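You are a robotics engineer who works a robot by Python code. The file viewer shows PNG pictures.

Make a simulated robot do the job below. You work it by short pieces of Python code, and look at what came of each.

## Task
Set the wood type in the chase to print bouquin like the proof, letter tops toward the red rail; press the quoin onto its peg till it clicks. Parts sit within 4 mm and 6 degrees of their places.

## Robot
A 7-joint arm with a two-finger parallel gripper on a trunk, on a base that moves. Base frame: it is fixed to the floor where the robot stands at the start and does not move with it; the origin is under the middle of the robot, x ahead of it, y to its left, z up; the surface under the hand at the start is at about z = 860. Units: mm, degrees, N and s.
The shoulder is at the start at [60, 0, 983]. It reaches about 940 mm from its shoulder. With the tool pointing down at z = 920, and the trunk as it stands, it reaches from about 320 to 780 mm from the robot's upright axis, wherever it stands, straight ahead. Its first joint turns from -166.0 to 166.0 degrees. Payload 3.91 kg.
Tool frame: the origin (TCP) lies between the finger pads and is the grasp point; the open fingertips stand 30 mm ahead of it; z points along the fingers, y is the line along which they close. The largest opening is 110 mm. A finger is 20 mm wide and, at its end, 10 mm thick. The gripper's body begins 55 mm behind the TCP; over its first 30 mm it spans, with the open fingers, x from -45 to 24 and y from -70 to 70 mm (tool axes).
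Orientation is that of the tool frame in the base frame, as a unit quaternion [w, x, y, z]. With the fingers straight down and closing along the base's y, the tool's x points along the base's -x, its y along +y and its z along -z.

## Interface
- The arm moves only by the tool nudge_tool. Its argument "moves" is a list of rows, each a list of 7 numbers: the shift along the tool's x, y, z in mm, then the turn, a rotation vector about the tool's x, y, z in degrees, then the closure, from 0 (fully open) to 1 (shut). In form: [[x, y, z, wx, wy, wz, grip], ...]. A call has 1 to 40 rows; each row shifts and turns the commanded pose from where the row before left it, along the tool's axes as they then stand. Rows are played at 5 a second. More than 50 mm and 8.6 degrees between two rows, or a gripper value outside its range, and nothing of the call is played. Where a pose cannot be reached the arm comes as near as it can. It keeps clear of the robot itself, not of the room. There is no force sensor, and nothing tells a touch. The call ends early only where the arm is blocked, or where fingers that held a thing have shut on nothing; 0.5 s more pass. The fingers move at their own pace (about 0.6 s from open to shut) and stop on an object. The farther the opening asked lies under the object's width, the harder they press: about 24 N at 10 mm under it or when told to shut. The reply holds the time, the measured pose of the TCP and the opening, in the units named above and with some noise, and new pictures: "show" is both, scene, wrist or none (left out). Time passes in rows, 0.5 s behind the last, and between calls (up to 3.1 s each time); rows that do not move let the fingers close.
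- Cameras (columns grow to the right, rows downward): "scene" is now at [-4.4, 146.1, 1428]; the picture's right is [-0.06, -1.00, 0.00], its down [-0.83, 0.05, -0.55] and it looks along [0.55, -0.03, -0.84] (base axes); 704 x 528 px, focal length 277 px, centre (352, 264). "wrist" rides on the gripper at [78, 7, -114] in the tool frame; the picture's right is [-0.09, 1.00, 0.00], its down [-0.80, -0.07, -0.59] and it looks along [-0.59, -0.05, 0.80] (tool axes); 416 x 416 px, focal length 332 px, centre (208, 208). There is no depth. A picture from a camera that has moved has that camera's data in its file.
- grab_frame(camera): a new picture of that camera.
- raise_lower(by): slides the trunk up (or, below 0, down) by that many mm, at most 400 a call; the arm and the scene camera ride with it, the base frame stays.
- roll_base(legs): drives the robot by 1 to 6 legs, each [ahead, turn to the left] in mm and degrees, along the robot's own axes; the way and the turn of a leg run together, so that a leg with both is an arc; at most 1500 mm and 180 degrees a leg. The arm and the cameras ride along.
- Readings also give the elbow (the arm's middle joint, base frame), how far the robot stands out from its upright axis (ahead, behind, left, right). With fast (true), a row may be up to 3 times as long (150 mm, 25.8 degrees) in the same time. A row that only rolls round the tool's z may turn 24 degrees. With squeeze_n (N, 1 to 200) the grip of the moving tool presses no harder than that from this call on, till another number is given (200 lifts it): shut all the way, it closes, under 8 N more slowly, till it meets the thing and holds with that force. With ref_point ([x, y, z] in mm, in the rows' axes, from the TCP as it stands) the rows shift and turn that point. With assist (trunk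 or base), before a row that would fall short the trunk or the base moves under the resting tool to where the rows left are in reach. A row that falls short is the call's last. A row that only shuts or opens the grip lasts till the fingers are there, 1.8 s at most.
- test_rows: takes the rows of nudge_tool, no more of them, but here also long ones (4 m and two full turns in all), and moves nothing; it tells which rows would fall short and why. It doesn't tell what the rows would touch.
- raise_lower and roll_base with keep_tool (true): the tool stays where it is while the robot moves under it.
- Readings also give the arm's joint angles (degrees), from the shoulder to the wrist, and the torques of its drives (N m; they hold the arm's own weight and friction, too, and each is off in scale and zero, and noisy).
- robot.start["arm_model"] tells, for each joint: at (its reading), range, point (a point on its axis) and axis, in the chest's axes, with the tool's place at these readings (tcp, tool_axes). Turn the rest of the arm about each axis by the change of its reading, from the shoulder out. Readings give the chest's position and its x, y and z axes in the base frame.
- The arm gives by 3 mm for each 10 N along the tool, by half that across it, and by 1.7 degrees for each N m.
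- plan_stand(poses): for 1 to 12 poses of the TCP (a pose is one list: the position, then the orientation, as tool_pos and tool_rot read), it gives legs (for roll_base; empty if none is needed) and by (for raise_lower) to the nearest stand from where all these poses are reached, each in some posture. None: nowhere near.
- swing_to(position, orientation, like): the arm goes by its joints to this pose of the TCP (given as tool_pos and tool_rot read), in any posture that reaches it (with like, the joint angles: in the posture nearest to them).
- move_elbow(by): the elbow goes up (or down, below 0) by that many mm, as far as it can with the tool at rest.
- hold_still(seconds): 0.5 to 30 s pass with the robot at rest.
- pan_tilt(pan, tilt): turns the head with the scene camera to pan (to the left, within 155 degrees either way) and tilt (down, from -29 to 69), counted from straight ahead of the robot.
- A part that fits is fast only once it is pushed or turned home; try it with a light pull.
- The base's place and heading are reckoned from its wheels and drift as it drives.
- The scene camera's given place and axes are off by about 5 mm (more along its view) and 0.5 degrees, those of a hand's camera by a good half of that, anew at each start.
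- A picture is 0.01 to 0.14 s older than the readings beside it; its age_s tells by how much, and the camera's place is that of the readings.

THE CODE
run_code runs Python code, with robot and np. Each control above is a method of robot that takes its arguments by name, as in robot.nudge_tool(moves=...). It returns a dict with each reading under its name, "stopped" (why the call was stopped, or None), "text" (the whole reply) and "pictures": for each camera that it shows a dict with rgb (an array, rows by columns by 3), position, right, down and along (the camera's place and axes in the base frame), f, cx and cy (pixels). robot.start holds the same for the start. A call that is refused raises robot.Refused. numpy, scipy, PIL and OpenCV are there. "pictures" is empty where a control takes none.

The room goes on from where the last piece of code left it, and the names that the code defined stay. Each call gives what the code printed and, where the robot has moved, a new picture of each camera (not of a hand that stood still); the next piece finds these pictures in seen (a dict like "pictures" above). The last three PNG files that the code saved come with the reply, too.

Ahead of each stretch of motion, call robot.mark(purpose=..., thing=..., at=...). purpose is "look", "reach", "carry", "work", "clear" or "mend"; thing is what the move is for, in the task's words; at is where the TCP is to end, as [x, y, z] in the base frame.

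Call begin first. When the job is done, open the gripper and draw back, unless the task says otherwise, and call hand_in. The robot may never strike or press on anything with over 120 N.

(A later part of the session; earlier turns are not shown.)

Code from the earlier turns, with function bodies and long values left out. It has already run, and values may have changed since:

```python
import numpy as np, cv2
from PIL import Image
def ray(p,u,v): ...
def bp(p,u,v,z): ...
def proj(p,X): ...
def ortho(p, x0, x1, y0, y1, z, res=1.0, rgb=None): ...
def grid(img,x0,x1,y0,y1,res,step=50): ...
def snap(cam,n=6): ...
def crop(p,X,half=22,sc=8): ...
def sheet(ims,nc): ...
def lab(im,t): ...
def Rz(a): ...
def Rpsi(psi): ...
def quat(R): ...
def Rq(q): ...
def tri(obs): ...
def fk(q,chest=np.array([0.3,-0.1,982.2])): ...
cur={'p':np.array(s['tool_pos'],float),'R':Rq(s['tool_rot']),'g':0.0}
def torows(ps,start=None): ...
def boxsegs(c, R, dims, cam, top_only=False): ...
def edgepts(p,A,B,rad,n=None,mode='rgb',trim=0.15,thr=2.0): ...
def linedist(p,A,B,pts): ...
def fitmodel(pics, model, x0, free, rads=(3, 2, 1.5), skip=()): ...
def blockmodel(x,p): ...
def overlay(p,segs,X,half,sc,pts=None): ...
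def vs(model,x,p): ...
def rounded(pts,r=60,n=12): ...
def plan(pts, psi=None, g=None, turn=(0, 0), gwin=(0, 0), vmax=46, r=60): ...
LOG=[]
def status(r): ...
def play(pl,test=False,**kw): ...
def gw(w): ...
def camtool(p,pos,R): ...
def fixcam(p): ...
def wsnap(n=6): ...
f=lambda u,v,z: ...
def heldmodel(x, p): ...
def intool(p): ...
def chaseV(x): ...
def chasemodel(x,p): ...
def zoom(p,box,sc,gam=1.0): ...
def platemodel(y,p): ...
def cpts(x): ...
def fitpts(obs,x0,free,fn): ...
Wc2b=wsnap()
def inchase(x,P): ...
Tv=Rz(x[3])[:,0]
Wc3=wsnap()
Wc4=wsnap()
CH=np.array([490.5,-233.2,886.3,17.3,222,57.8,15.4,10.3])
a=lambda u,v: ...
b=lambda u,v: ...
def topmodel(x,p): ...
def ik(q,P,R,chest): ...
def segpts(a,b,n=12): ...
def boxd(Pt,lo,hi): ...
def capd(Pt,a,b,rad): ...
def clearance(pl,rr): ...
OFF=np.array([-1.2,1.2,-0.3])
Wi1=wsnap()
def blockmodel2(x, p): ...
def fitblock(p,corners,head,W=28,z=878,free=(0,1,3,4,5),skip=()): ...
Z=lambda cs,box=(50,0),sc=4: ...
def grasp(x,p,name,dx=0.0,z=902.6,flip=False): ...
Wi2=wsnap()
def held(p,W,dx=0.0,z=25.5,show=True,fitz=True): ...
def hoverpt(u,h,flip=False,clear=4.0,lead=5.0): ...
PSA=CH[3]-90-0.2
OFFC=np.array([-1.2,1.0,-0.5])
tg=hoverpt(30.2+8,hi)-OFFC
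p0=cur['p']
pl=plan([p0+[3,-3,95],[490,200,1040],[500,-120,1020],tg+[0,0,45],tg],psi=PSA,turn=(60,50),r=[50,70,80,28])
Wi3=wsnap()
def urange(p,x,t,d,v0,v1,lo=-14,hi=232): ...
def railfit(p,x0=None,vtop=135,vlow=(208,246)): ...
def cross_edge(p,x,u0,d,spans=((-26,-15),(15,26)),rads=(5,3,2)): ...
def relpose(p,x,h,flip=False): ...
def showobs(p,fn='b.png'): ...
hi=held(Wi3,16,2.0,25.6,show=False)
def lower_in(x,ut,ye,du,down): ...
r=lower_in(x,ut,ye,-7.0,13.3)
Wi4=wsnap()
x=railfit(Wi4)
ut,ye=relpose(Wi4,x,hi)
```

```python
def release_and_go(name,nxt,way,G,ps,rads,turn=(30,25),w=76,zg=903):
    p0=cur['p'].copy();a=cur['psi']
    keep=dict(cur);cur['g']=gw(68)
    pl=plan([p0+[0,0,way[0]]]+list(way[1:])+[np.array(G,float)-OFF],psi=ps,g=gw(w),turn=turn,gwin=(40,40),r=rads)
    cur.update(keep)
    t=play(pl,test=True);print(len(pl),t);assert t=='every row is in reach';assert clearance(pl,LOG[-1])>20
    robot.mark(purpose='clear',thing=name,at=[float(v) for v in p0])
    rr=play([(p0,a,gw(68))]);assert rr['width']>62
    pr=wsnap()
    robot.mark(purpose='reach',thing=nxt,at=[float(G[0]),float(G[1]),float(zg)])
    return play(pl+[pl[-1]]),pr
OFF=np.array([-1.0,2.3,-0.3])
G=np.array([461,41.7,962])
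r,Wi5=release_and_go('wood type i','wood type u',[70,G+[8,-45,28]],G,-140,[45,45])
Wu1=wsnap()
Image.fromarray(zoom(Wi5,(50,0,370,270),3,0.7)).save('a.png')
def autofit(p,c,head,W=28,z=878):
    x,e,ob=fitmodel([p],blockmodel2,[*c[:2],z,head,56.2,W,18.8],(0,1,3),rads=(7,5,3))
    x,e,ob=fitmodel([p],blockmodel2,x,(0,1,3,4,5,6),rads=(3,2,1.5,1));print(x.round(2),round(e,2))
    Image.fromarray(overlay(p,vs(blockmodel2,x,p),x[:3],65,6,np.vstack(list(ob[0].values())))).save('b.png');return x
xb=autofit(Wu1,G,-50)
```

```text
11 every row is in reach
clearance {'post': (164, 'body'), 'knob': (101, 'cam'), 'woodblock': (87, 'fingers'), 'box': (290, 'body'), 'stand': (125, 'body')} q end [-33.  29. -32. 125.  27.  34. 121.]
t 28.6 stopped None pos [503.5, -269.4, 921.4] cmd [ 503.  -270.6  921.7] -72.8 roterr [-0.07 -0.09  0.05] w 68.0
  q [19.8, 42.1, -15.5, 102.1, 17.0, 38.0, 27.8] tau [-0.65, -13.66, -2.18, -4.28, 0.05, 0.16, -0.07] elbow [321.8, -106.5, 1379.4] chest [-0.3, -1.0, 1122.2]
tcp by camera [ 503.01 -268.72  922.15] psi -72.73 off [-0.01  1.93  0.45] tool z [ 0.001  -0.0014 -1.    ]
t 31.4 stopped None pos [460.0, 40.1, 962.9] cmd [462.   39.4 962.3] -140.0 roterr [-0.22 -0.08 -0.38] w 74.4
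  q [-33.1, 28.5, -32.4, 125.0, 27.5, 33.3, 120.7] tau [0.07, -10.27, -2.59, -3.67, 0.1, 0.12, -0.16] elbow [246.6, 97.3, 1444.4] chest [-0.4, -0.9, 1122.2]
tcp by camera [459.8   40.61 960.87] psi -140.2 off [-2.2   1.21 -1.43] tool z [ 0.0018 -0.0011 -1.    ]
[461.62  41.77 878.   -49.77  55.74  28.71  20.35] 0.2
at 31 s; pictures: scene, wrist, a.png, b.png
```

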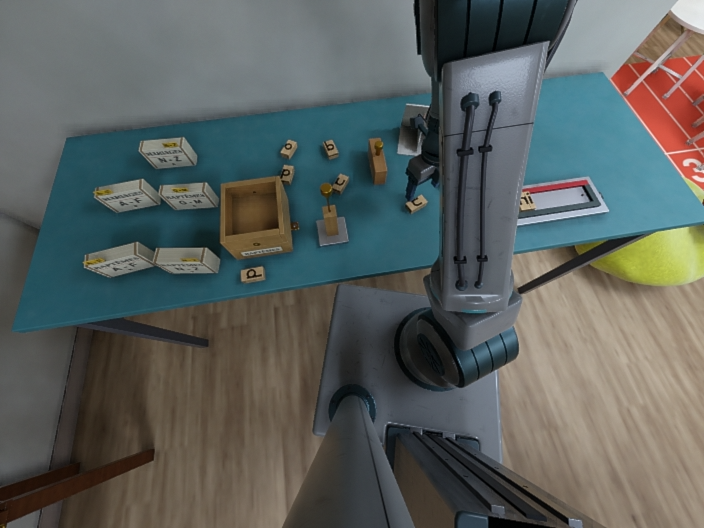

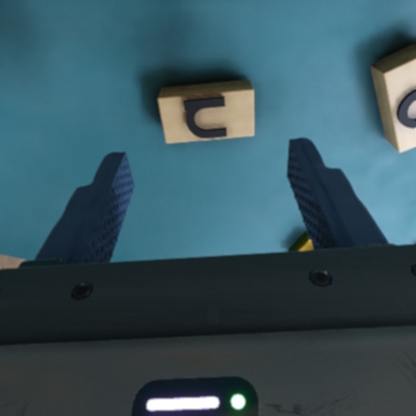

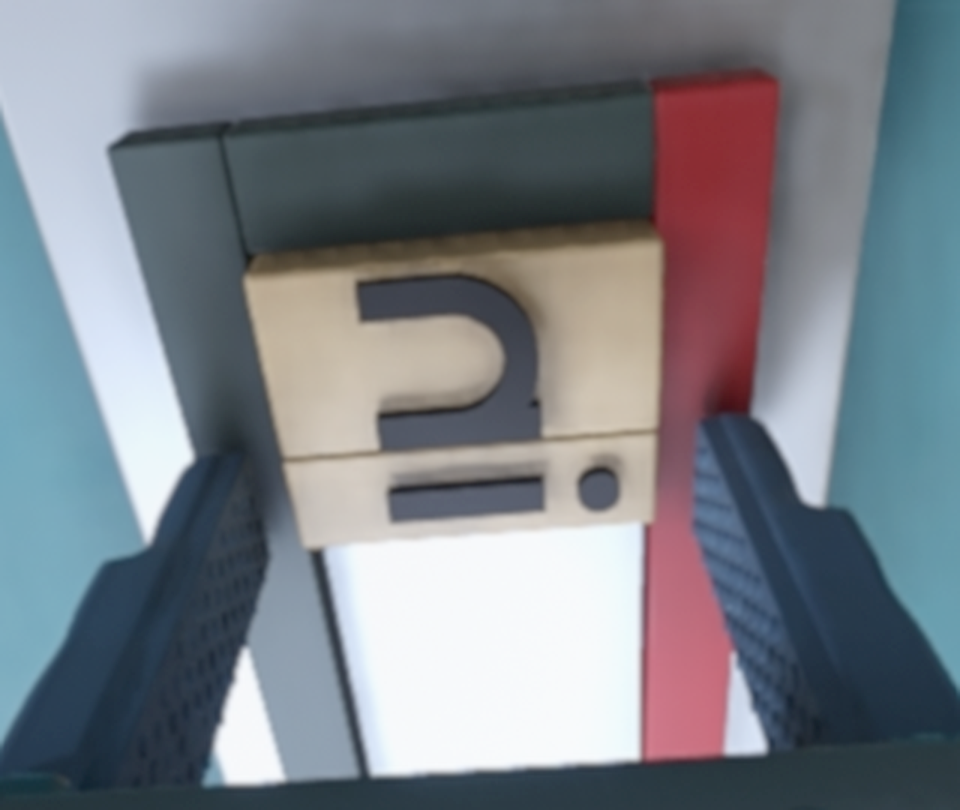

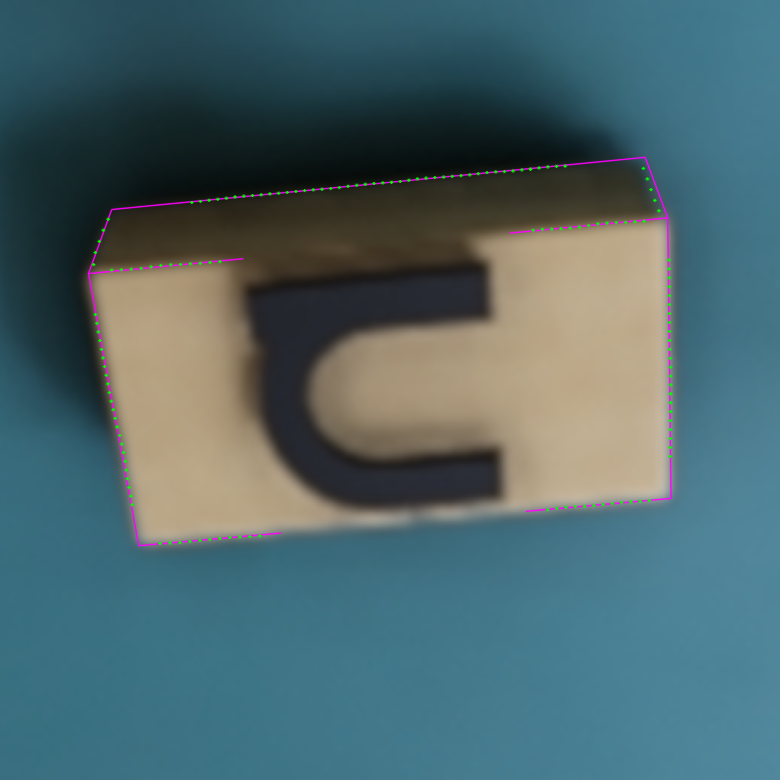

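```python
r=grasp(xb,Wu1,'wood type u',dx=0.0,z=901.2)
Wu2=wsnap();hu=held(Wu2,29,0,25.2,show=False)
assert 53.5<r['width']<56.5 and abs(hu[0])<3.5
rear=43.8
tg=hoverpt(rear+1+14.5,hu,lead=4)-np.array([-0.8,1.8,0.2])+Tv*0.7+[0,0,0.8]
robot.mark(purpose='carry',thing='wood type u',at=[float(v) for v in chaseV(CH)(rear+15.5,0,-35)])
p0=cur['p']
pl=plan([p0+[0,0,85],tg+[0,0,55],tg],psi=PSA,turn=(25,30),r=[55,35])
print(len(pl),play(pl,test=True));assert clearance(pl,r)>20
r=play(pl+[pl[-1]])
Wu3=wsnap()
x=railfit(Wu3);hu=held(Wu3,29,hu[0],25.2,show=False);ut,ye=relpose(Wu3,x,hu)
print('inner left',cross_edge(Wu3,x,-0.5,0),'n/i seam',cross_edge(Wu3,x,28,-9),'i rear',cross_edge(Wu3,x,43.5,-9,rads=(2.5,2)))
showobs(Wu3)
```

```text
every row is in reach
clearance {'post': (164, 'body'), 'knob': (58, 'cam'), 'woodblock': (75, 'cam'), 'box': (285, 'body'), 'stand': (122, 'cam')} q end [-27.  36. -25. 125.  35.  26. 114.]
t 33.3 stopped None pos [462.3, 39.8, 902.2] cmd [463.8  40.6 902.6] -139.8 roterr [-0.11 -0.04  0.12] w 55.1
  q [-26.9, 36.0, -24.9, 125.0, 34.6, 25.6, 114.1] tau [-0.37, -10.76, -2.63, -3.15, 0.02, 0.18, -0.05] elbow [287.9, 99.9, 1409.6] chest [-0.3, -1.0, 1122.2]
tcp by camera [462.8   41.67 901.97] psi -139.74 off [-1.01  1.1  -0.66] tool z [ 0.0012 -0.0005 -1.    ]
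held [-0.93 -0.17 25.2   0.07 56.1  28.82 20.54  0.    0.  ] 0.44
12 every row is in reach
clearance {'post': (164, 'body'), 'knob': (72, 'cam'), 'woodblock': (84, 'fingers'), 'box': (286, 'body'), 'stand': (122, 'body')} q end [ 21.  43. -17.  98.  17.  42.  27.]
t 36.0 stopped None pos [511.2, -294.2, 934.7] cmd [ 510.5 -294.3  934.7] -72.9 roterr [ 0.    0.   -0.43] w 55.1
  q [21.2, 43.0, -16.7, 97.5, 16.9, 42.0, 27.0] tau [-0.54, -14.83, -2.62, -4.2, 0.09, 0.03, -0.02] elbow [322.3, -112.1, 1372.1] chest [-0.3, -1.1, 1122.2]
tcp by camera [ 509.23 -294.75  934.02] psi -73.31 off [-1.28 -0.41 -0.68] tool z [-0.0033  0.0007 -1.    ]
rails dt,dhead,dz,dD [ 0.25 -0.19 -0.4   0.23] 0.1
held [-0.53 -0.01 25.2   0.07 56.18 28.91 18.89  0.    0.  ] 0.64
block bottom centre (u,t,dz) [64.79 -0.59  4.32] left face 50.34 yaw err -0.49
inner left [ -2.28 -10.73] n/i seam [27.9  0.1] i rear [44.15  0.22]
at 36 s; pictures: scene, wrist, b.png
```

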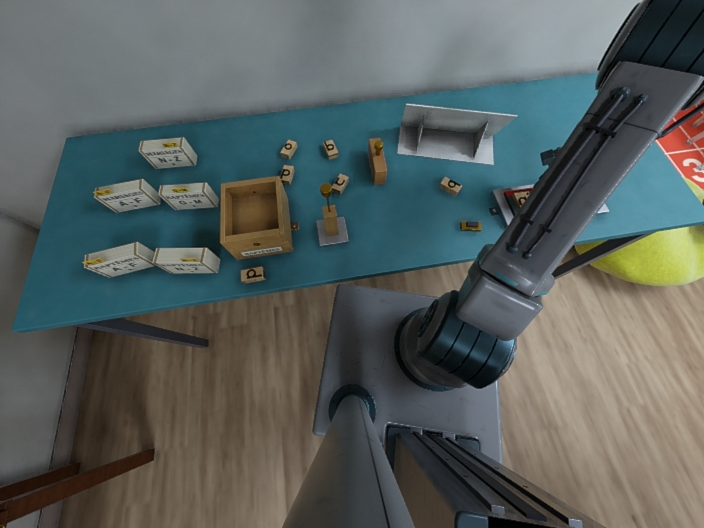

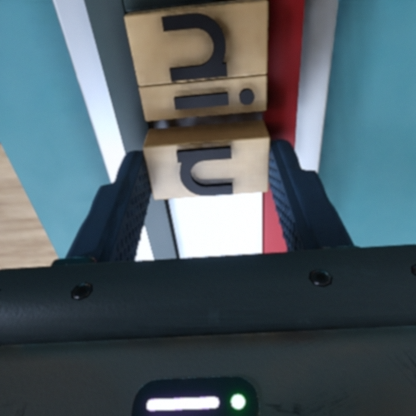

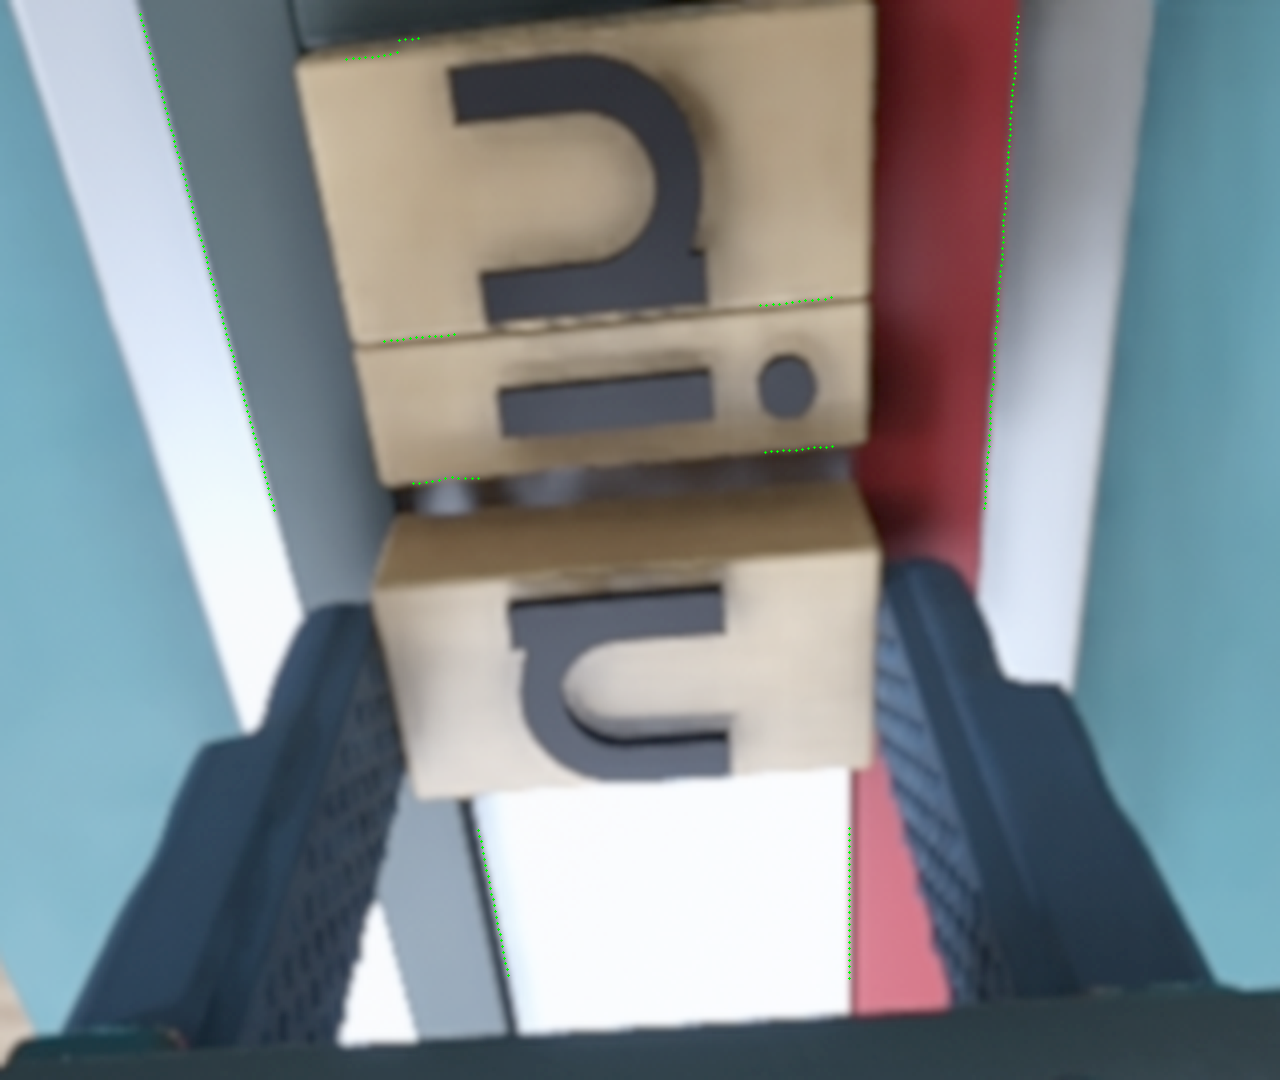

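```python
r=lower_in(x,ut,ye,-5.4,13.6)
Wu4=wsnap();x=railfit(Wu4);ut,ye=relpose(Wu4,x,hu)
print('n/i seam',cross_edge(Wu4,x,28,-9),'tips over rail',(Wu4['tcp'][2]-x[2]-31.94).round(2))
showobs(Wu4)
xq,im=fitblock(Wi1,[proj(Wi1,[512,436,878])],0.5,28.5,free=(0,1));Image.fromarray(im).save('a.png')
print([bp(Wi1,u,v,878).round(1) for u,v in [(50+1150/4,52/4),(400,83)]])
```

```text
t 37.6 stopped None pos [509.7, -289.1, 921.5] cmd [ 509.5 -289.   921.1] -72.4 roterr [ 0.07  0.09 -0.18] w 55.1
  q [21.0, 43.8, -16.0, 98.6, 17.1, 40.1, 26.4] tau [-0.75, -14.1, -1.93, -4.33, 0.07, 0.18, -0.07] elbow [327.9, -113.3, 1372.6] chest [-0.2, -1.1, 1122.2]
tcp by camera [ 508.52 -288.34  921.66] psi -72.51 off [-0.97  0.66  0.56] tool z [-0.0041 -0.0013 -1.    ]
rails dt,dhead,dz,dD [ 0.66 -0.06  0.43  0.4 ] 0.11
block bottom centre (u,t,dz) [58.54  0.01 -8.87] left face 44.08 yaw err 0.18
n/i seam [27.92 -1.47] tips over rail 2.99
[513.32 434.99 878.     0.5   56.2   28.5   18.5 ] 0.59
[array([484.6, 421.4, 878. ]), array([540.8, 419.9, 878. ])]
at 38 s; pictures: scene, wrist, b.png, a.png
```

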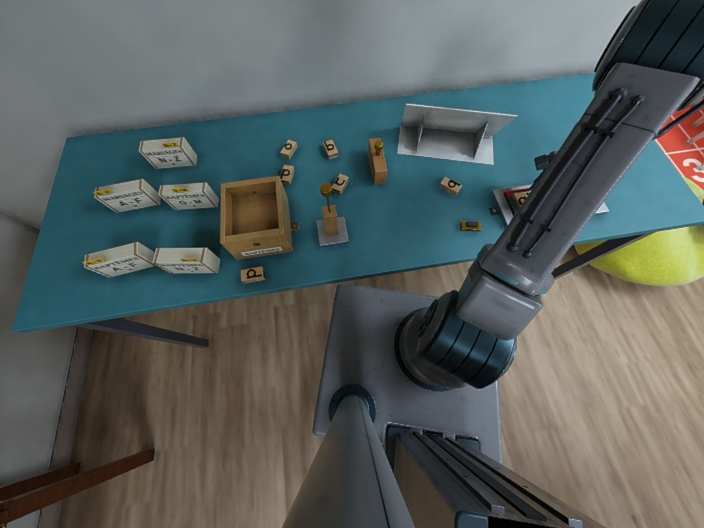

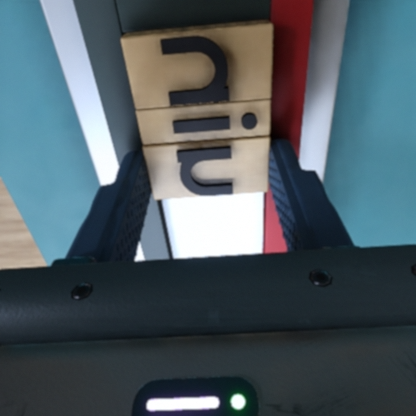

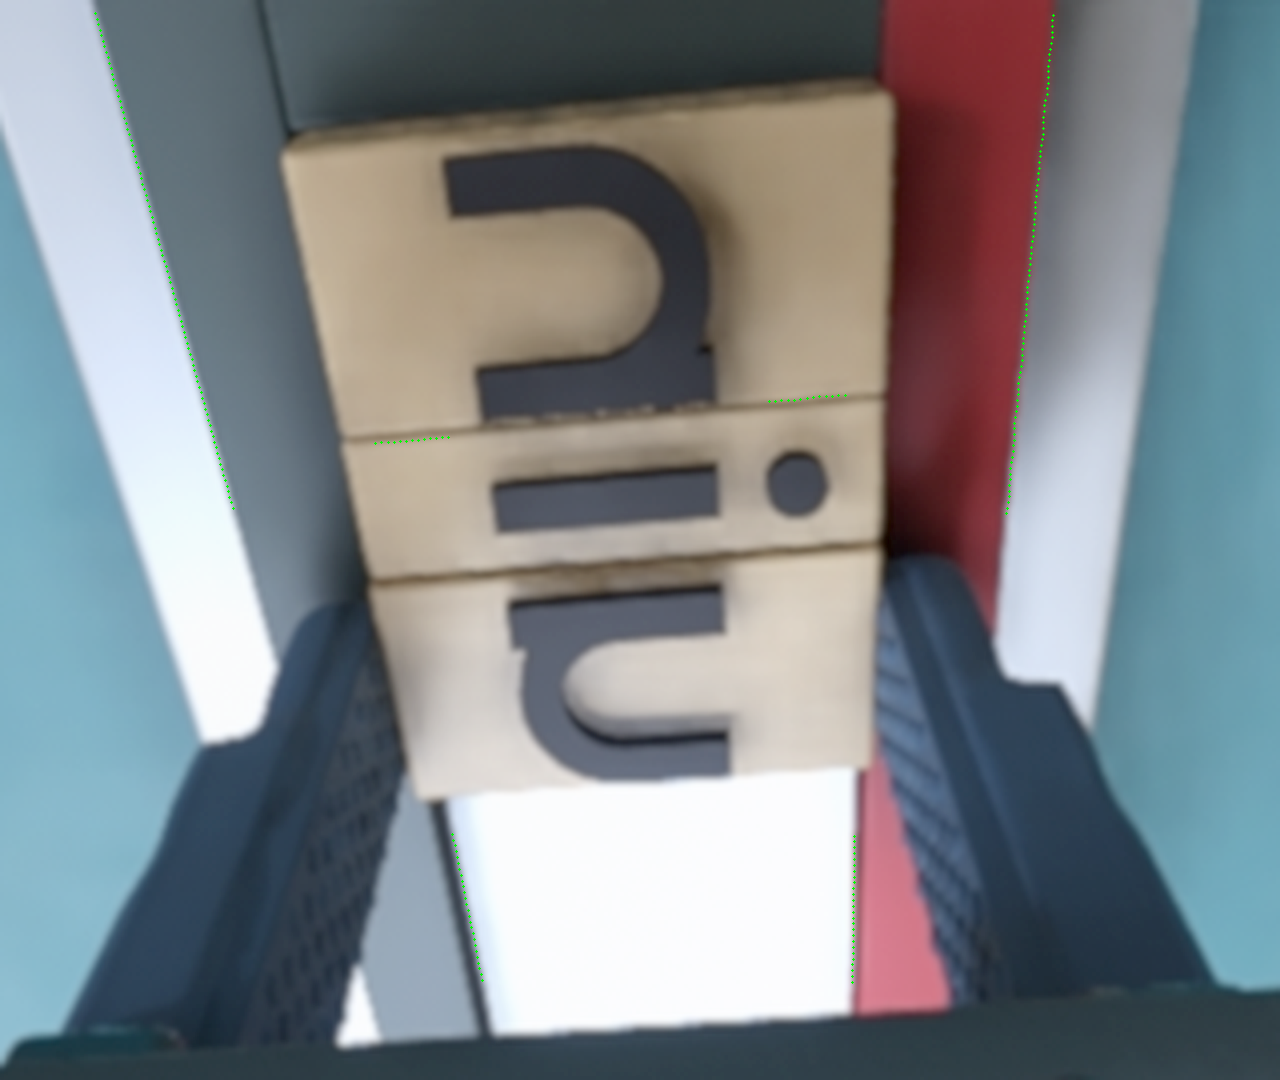

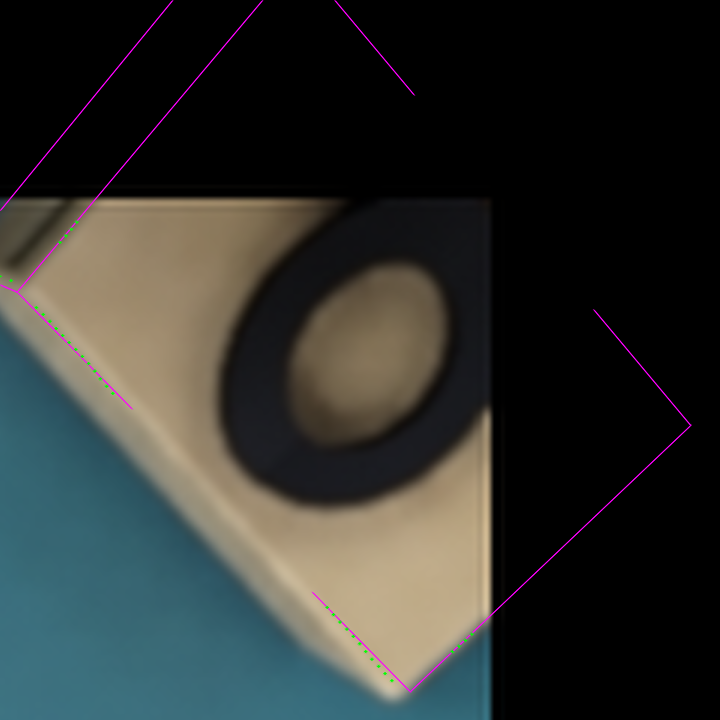

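```python
G=np.array([513.2,435,968])
r,Wu5=release_and_go('wood type u','wood type q',[85,[505,190,1035],G+[0,-25,50]],G,-90,[55,120,40],w=74)
Wq1=wsnap()
xb=autofit(Wq1,G,0,29)
Image.fromarray(zoom(Wq1,(0,0,416,280),3,0.8)).save('a.png')
```

```text
20 every row is in reach
clearance {'post': (79, 'body'), 'knob': (20, 'fingers'), 'woodblock': (64, 'fingers'), 'box': (28, 'fingers'), 'stand': (115, 'body')} q end [-52.  51. -15.  74.  14.  57. 125.]
Traceback (most recent call last):
  File "code34", line 3, in <module>
    r,Wu5=release_and_go('wood type u','wood type q',[85,[505,190,1035],G+[0,-25,50]],G,-90,[55,120,40],w=74)
          ~~~~~~~~~~~~~~^^^^^^^^^^^^^^^^^^^^^^^^^^^^^^^^^^^^^^^^^^^^^^^^^^^^^^^^^^^^^^^^^^^^^^^^^^^^^^^^^^^^^
  File "code31", line 7, in release_and_go
    t=play(pl,test=True);print(len(pl),t);assert t=='every row is in reach';assert clearance(pl,LOG[-1])>20
                                                                                   ^^^^^^^^^^^^^^^^^^^^^^^^
AssertionError
at 38 s; pictures: scene, wrist
```

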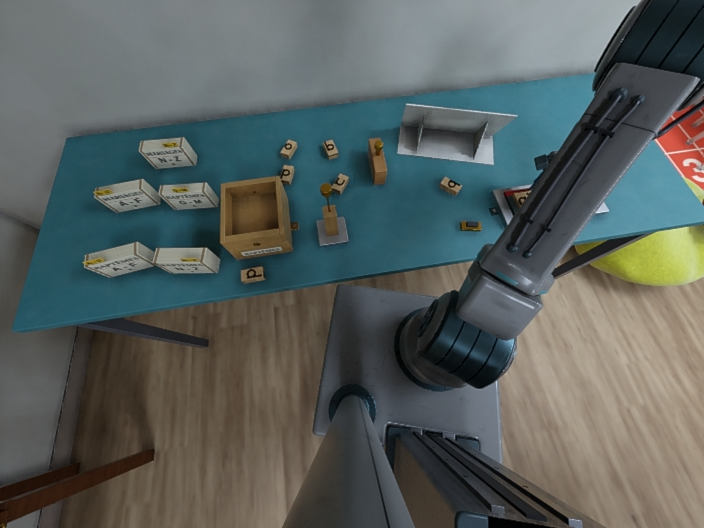

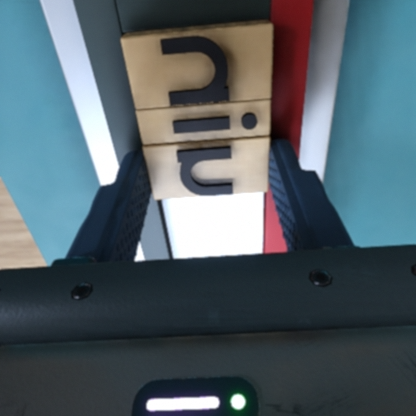

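```python
r,Wu5=release_and_go('wood type u','wood type q',[85,[503,180,1055],G+[0,-25,55]],G,-90,[55,120,40],w=74)
Wq1=wsnap()
xb=autofit(Wq1,G,0,29)
Image.fromarray(zoom(Wq1,(0,0,416,280),3,0.8)).save('a.png')
```

```text
20 every row is in reach
clearance {'post': (83, 'body'), 'knob': (36, 'fingers'), 'woodblock': (81, 'fingers'), 'box': (28, 'fingers'), 'stand': (119, 'body')} q end [-52.  51. -14.  74.  13.  57. 126.]
t 38.1 stopped None pos [509.7, -289.0, 921.5] cmd [ 509.5 -289.   921.1] -72.4 roterr [ 0.07  0.09 -0.18] w 68.3
  q [21.0, 43.8, -16.0, 98.6, 17.1, 40.1, 26.4] tau [-0.42, -14.21, -2.4, -4.11, 0.03, 0.13, -0.06] elbow [327.2, -114.4, 1368.6] chest [-0.3, -1.0, 1122.2]
tcp by camera [ 508.68 -288.26  921.58] psi -72.49 off [-0.81  0.74  0.48] tool z [-0.0038 -0.0015 -1.    ]
t 42.7 stopped None pos [514.5, 434.6, 969.1] cmd [514.2 432.7 968.3] -90.0 roterr [-0.24  0.24 -0.  ] w 74.4
  q [-51.5, 51.0, -13.8, 73.4, 12.7, 57.4, 125.7] tau [0.26, -16.46, -1.59, -4.99, 0.12, -0.04, -0.12] elbow [264.2, 243.8, 1331.9] chest [-0.5, -0.9, 1122.2]
tcp by camera [512.61 433.83 968.85] psi -90.0 off [-1.59  1.13  0.55] tool z [-0.0045 -0.0037 -1.    ]
[512.31 433.56 878.    -1.49  56.01  29.66  20.57] 0.23
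at 43 s; pictures: scene, wrist, b.png, a.png
```

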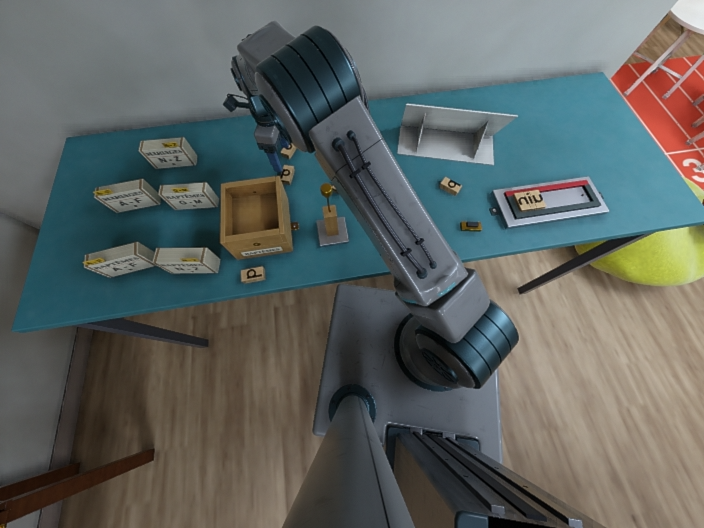

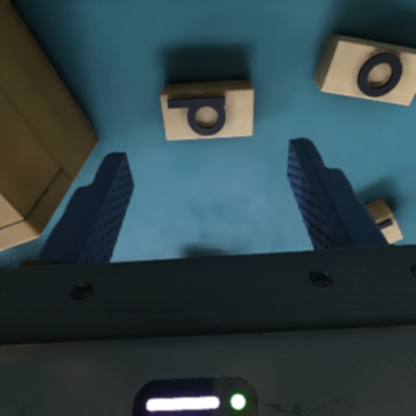

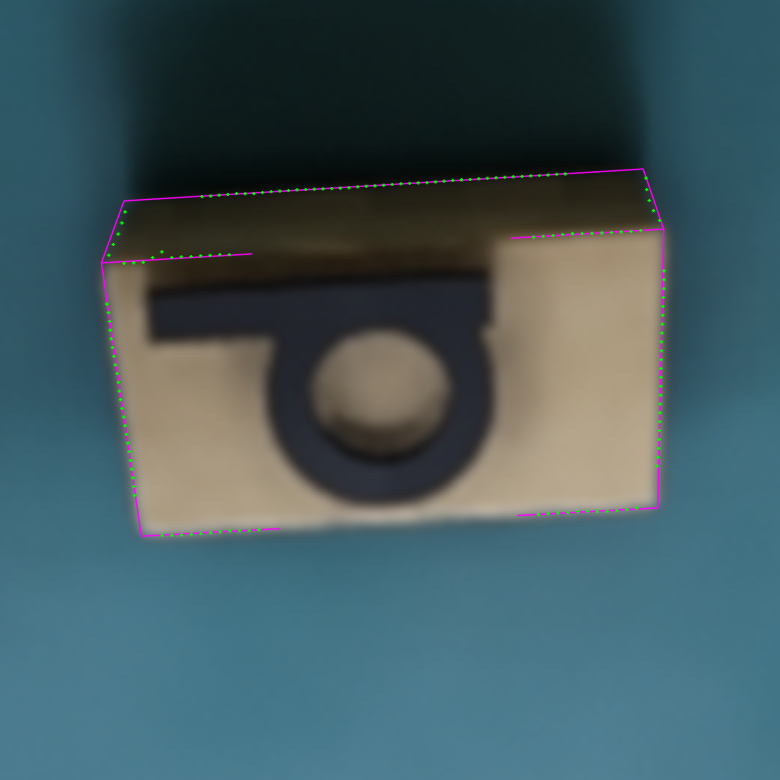

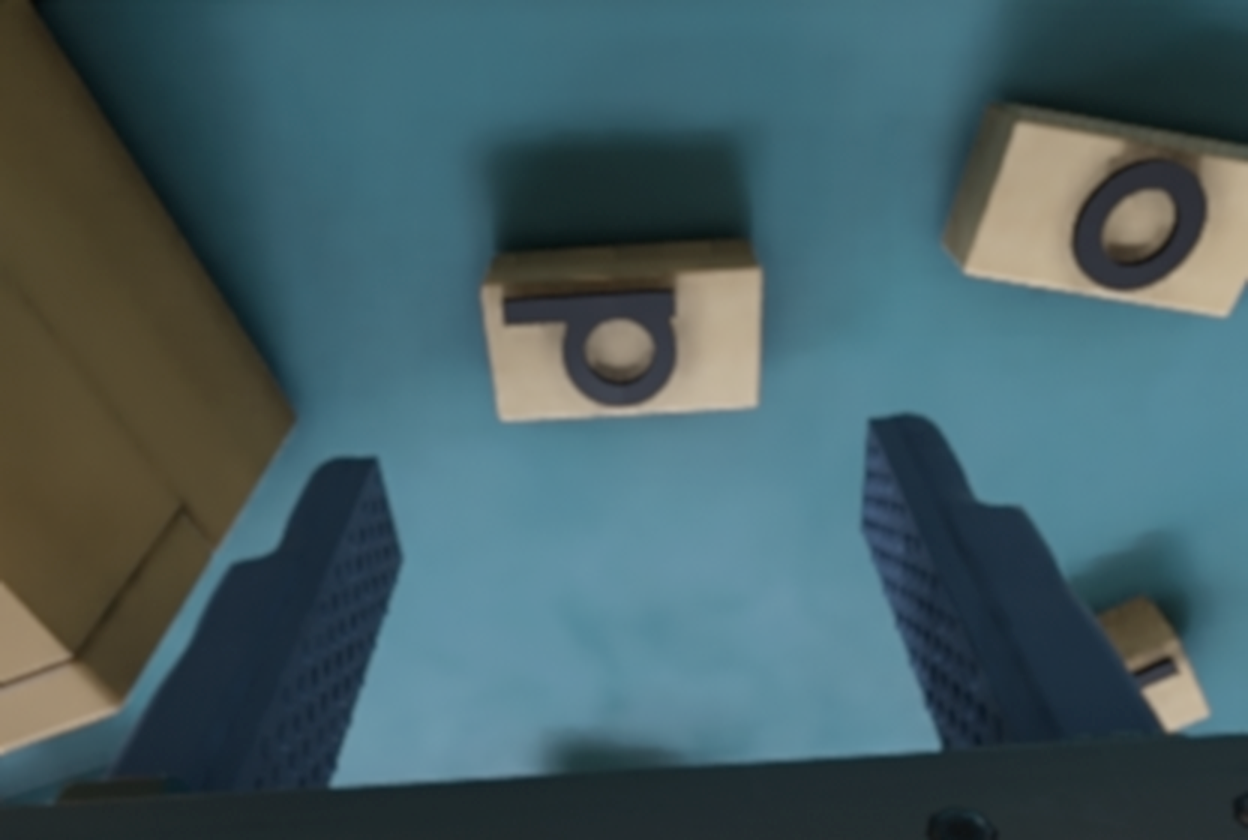

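```python
cb=bp(Wq1,296/3,416/3,858.5);print('box corner',cb.round(1),[bp(Wq1,122/3,707/3,z).round(1) for z in (955,960,965)])
xo,im=fitblock(Wq1,np.array([(1015,122),(1280,163),(1227,316),(965,272)])/3,167,29)
assert cb[0]<434
r=grasp(xb,Wq1,'wood type q',dx=-0.5,z=903.0)
Wq2=wsnap();hq=held(Wq2,29.6,0,25.2,show=False)
assert 53.5<r['width']<56.5 and abs(hq[0])<3.5
rear=72.9
OFFC=np.array([-1.1,0.6,-0.2])
tg=hoverpt(rear+1+14.8,hq,lead=4)-OFFC+Tv*0.5+[0,0,0.6]
robot.mark(purpose='carry',thing='wood type q',at=[float(v) for v in chaseV(CH)(rear+15.5,0,-35)])
p0=cur['p']
pl=plan([p0+[2,-3,115],[503,180,1057],[508,-150,1020],tg+[0,0,50],tg],psi=PSA+0.2,turn=(90,40),r=[55,90,80,32])
print(len(pl),play(pl,test=True));assert clearance(pl,r)>8
r=play(pl+[pl[-1]])
Wq3=wsnap()
x=railfit(Wq3);hq=held(Wq3,29.6,hq[0],25.2,show=False);ut,ye=relpose(Wq3,x,hq)
print('i/u seam',cross_edge(Wq3,x,44,-9),'u rear',cross_edge(Wq3,x,72.5,-9,rads=(2.5,2)))
showobs(Wq3)
```

```text
box corner [432.2 416.1 858.5] [array([427.4, 409.7, 955. ]), array([431.2, 413.8, 960. ]), array([434.9, 418. , 965. ])]
[611.09 449.82 878.   166.    56.16  27.74  18.5 ] 0.29
every row is in reach
clearance {'post': (101, 'fore'), 'knob': (206, 'body'), 'woodblock': (198, 'body'), 'box': (9, 'body'), 'stand': (292, 'body')} q end [-51.  57. -13.  74.  14.  51. 126.]
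t 44.3 stopped None pos [514.8, 434.1, 905.1] cmd [513.9 432.9 902.4] -91.5 roterr [-0.08 -0.24 -0.29] w 55.2
  q [-51.6, 56.4, -13.4, 74.5, 14.1, 50.7, 126.6] tau [-0.58, -17.27, -2.44, -4.94, 0.04, 0.09, -0.08] elbow [276.3, 258.2, 1301.3] chest [-0.2, -0.7, 1122.2]
tcp by camera [513.35 434.64 902.57] psi -91.79 off [-0.56  1.71  0.13] tool z [ 0.0041 -0.0023 -1.    ]
held [ 0.25  0.15 25.2  -0.12 56.05 29.07 20.96  0.    0.  ] 0.19
21 every row is in reach
clearance {'post': (85, 'body'), 'knob': (41, 'fingers'), 'woodblock': (84, 'fingers'), 'box': (17, 'body'), 'stand': (114, 'body')} q end [ 23.  46. -17.  92.  17.  45.  25.]
t 49.2 stopped None pos [518.4, -322.6, 936.4] cmd [ 519.7 -322.4  934.9] -72.7 roterr [-0.07 -0.09 -0.05] w 55.2
  q [23.4, 45.4, -17.0, 92.4, 17.3, 44.8, 24.9] tau [-0.52, -14.43, -2.43, -4.72, 0.0, 0.19, -0.06] elbow [325.7, -125.0, 1362.9] chest [-0.3, -1.1, 1122.2]
tcp by camera [ 518.22 -322.41  935.35] psi -72.85 off [-1.5  -0.01  0.45] tool z [ 0.0008  0.0025 -1.    ]
rails dt,dhead,dz,dD [ 0.9  -0.06  0.39  0.36] 0.12
held [ 0.8   0.11 25.2  -0.14 55.56 29.63 18.6   0.    0.  ] 0.41
block bottom centre (u,t,dz) [92.52 -0.68  4.86] left face 77.71 yaw err 0.06
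i/u seam [44.19 -0.08] u rear [73.45 -0.08]
at 49 s; pictures: scene, wrist, b.png
```

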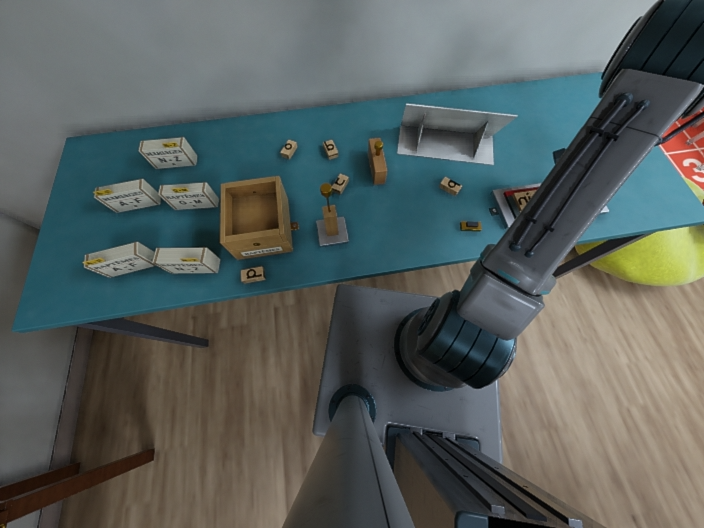

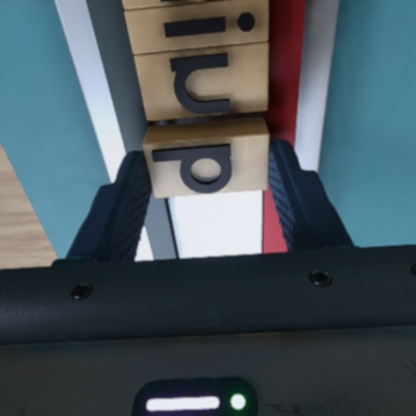

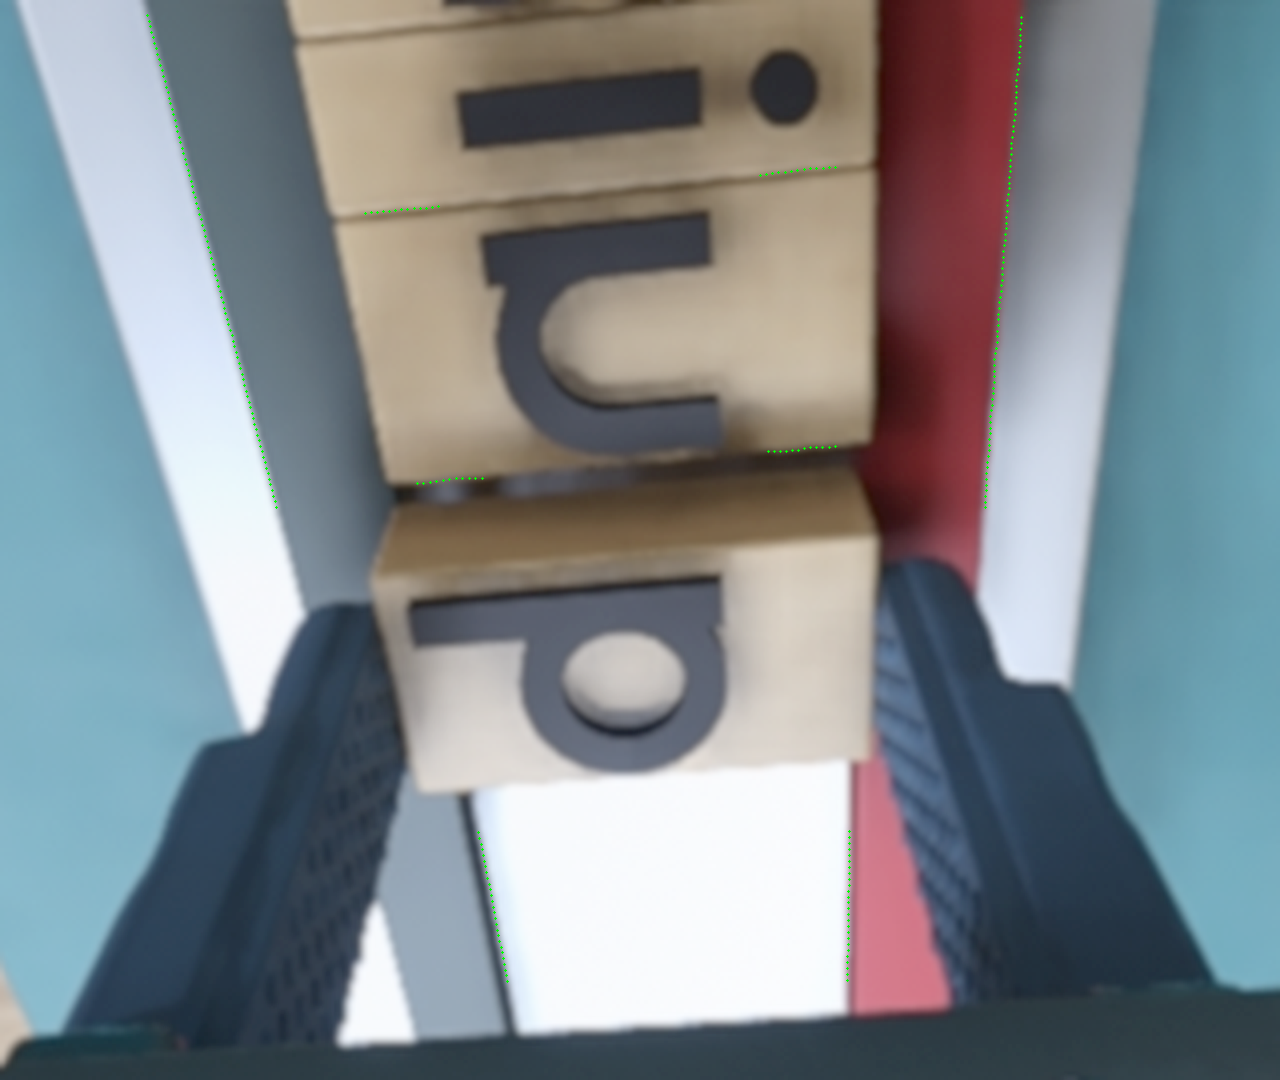

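```python
r=lower_in(x,ut,ye,-3.0,14.1)
Wq4=wsnap();x=railfit(Wq4);ut,ye=relpose(Wq4,x,hq)
print('i/u seam',cross_edge(Wq4,x,44,-9),'tips over rail',(Wq4['tcp'][2]-x[2]-31.94).round(2))
showobs(Wq4)
```

```text
t 50.8 stopped None pos [518.1, -319.4, 921.3] cmd [ 519.5 -319.3  920.8] -72.8 roterr [-0.07 -0.09  0.  ] w 55.2
  q [23.4, 46.5, -16.5, 92.8, 17.7, 43.2, 24.8] tau [-0.54, -14.31, -2.36, -4.64, 0.1, 0.02, -0.11] elbow [330.5, -129.1, 1358.5] chest [-0.3, -1.1, 1122.2]
tcp by camera [ 518.83 -319.2   921.91] psi -72.81 off [-0.65  0.13  1.11] tool z [ 0.0005  0.0016 -1.    ]
rails dt,dhead,dz,dD [ 1.32 -0.03  0.72  0.34] 0.12
block bottom centre (u,t,dz) [89.67  0.37 -8.9 ] left face 74.86 yaw err 0.06
i/u seam [44.21 -0.15] tips over rail 2.95
at 51 s; pictures: scene, wrist, b.png
```

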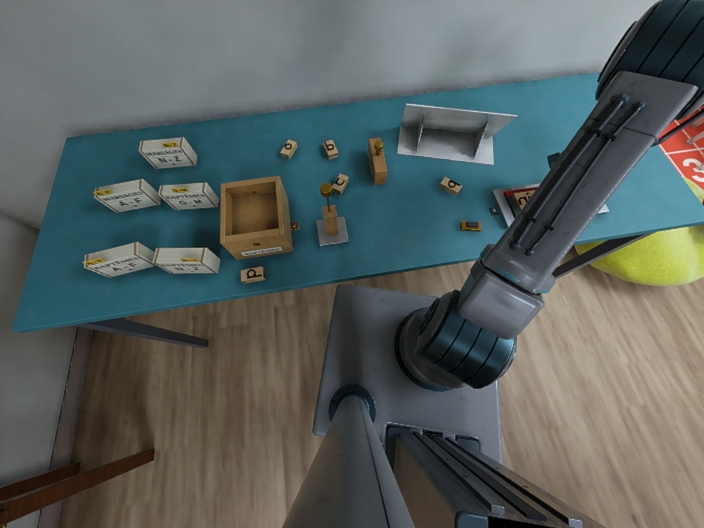

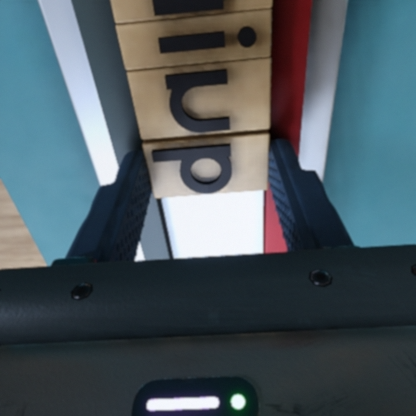

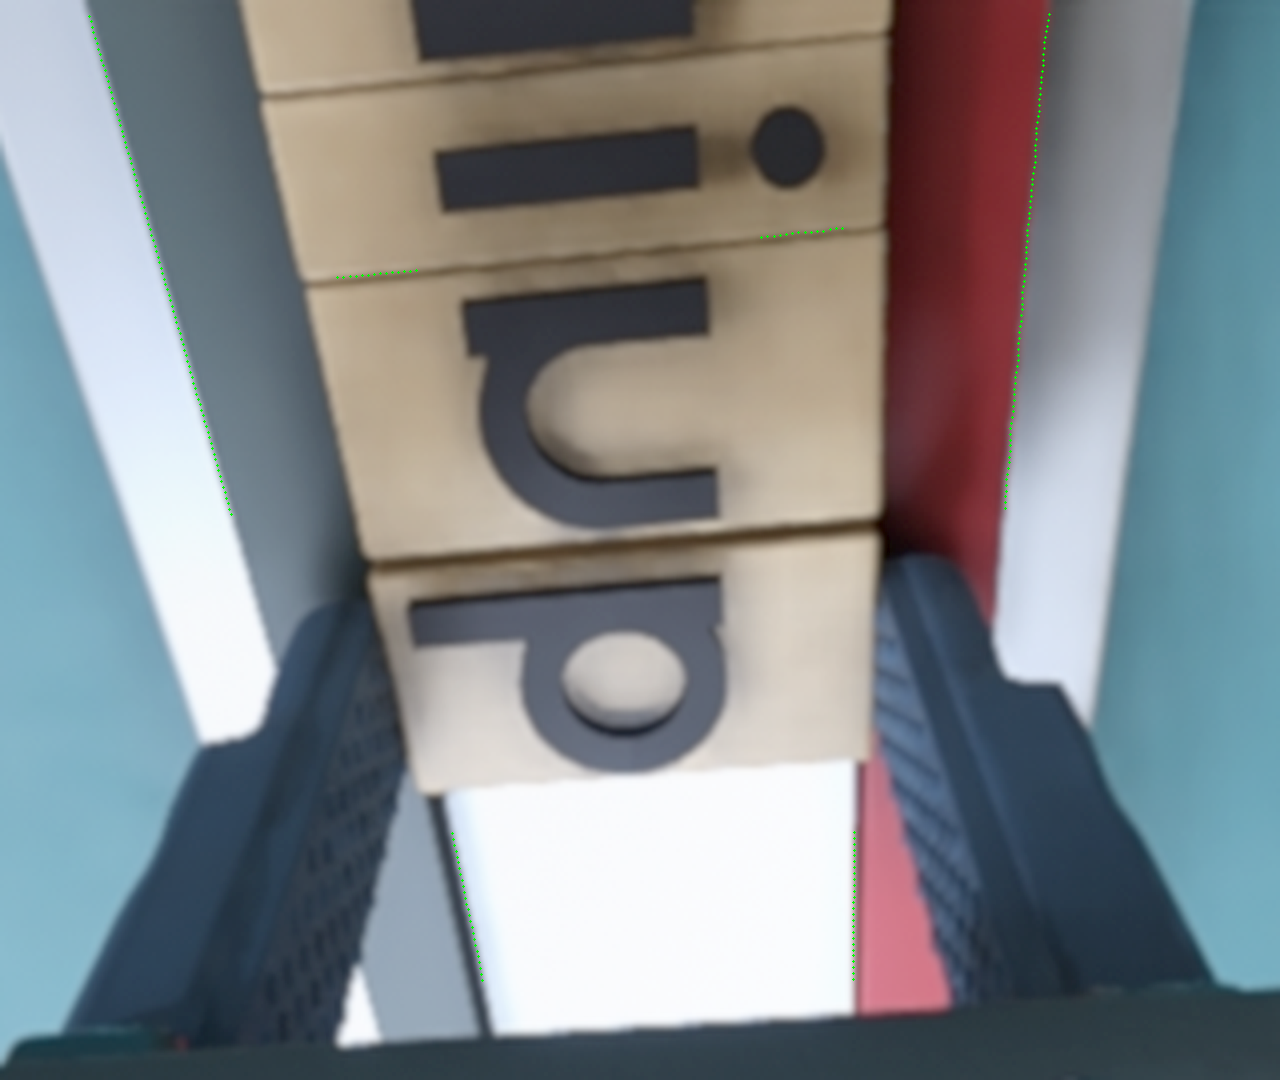

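```python
G=np.array([501.6,269.5,968]);OFF=np.array([-1.4,1.8,-0.3])
r,Wq5=release_and_go('wood type q','wood type u',[85,[495,130,1055],G+[0,-8,75]],G,-108,[55,100,50],w=74)
Wv1=wsnap()
xb=autofit(Wv1,G,-18,29)
print('knob',[bp(Wv1,*proj(Wv1,[572,168,962]),962)],proj(Wv1,[572,168,962]))
```

```text
17 every row is in reach
clearance {'post': (66, 'body'), 'knob': (40, 'fingers'), 'woodblock': (58, 'fingers'), 'box': (105, 'body'), 'stand': (120, 'body')} q end [-45.  38. -19. 101.  17.  44. 126.]
t 51.4 stopped None pos [518.2, -319.5, 921.0] cmd [ 519.5 -319.3  920.8] -72.8 roterr [0. 0. 0.] w 68.2
  q [23.4, 46.6, -16.5, 92.8, 17.7, 43.2, 24.8] tau [-0.24, -14.62, -2.47, -4.46, 0.06, 0.06, -0.07] elbow [330.5, -129.1, 1358.5] chest [-0.3, -1.0, 1122.2]
tcp by camera [ 518.8  -319.2   921.71] psi -72.82 off [-0.68  0.13  0.91] tool z [ 0.0003  0.0016 -1.    ]
t 55.4 stopped None pos [502.4, 268.5, 968.8] cmd [503.  267.7 968.3] -108.0 roterr [0.03 0.16 0.02] w 74.3
  q [-44.9, 37.3, -18.5, 101.7, 16.4, 43.8, 125.9] tau [0.31, -13.45, -2.28, -4.14, 0.04, -0.01, -0.12] elbow [252.4, 174.4, 1401.2] chest [-0.4, -0.7, 1122.2]
tcp by camera [502.09 270.06 968.74] psi -107.91 off [-0.91  2.36  0.44] tool z [-0.0033  0.0027 -1.    ]
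[502.59 270.02 878.   -17.47  55.89  28.77  20.8 ] 0.15
knob [array([572., 168., 962.])] [401.41258122 295.16387097]
at 55 s; pictures: scene, wrist, b.png
```

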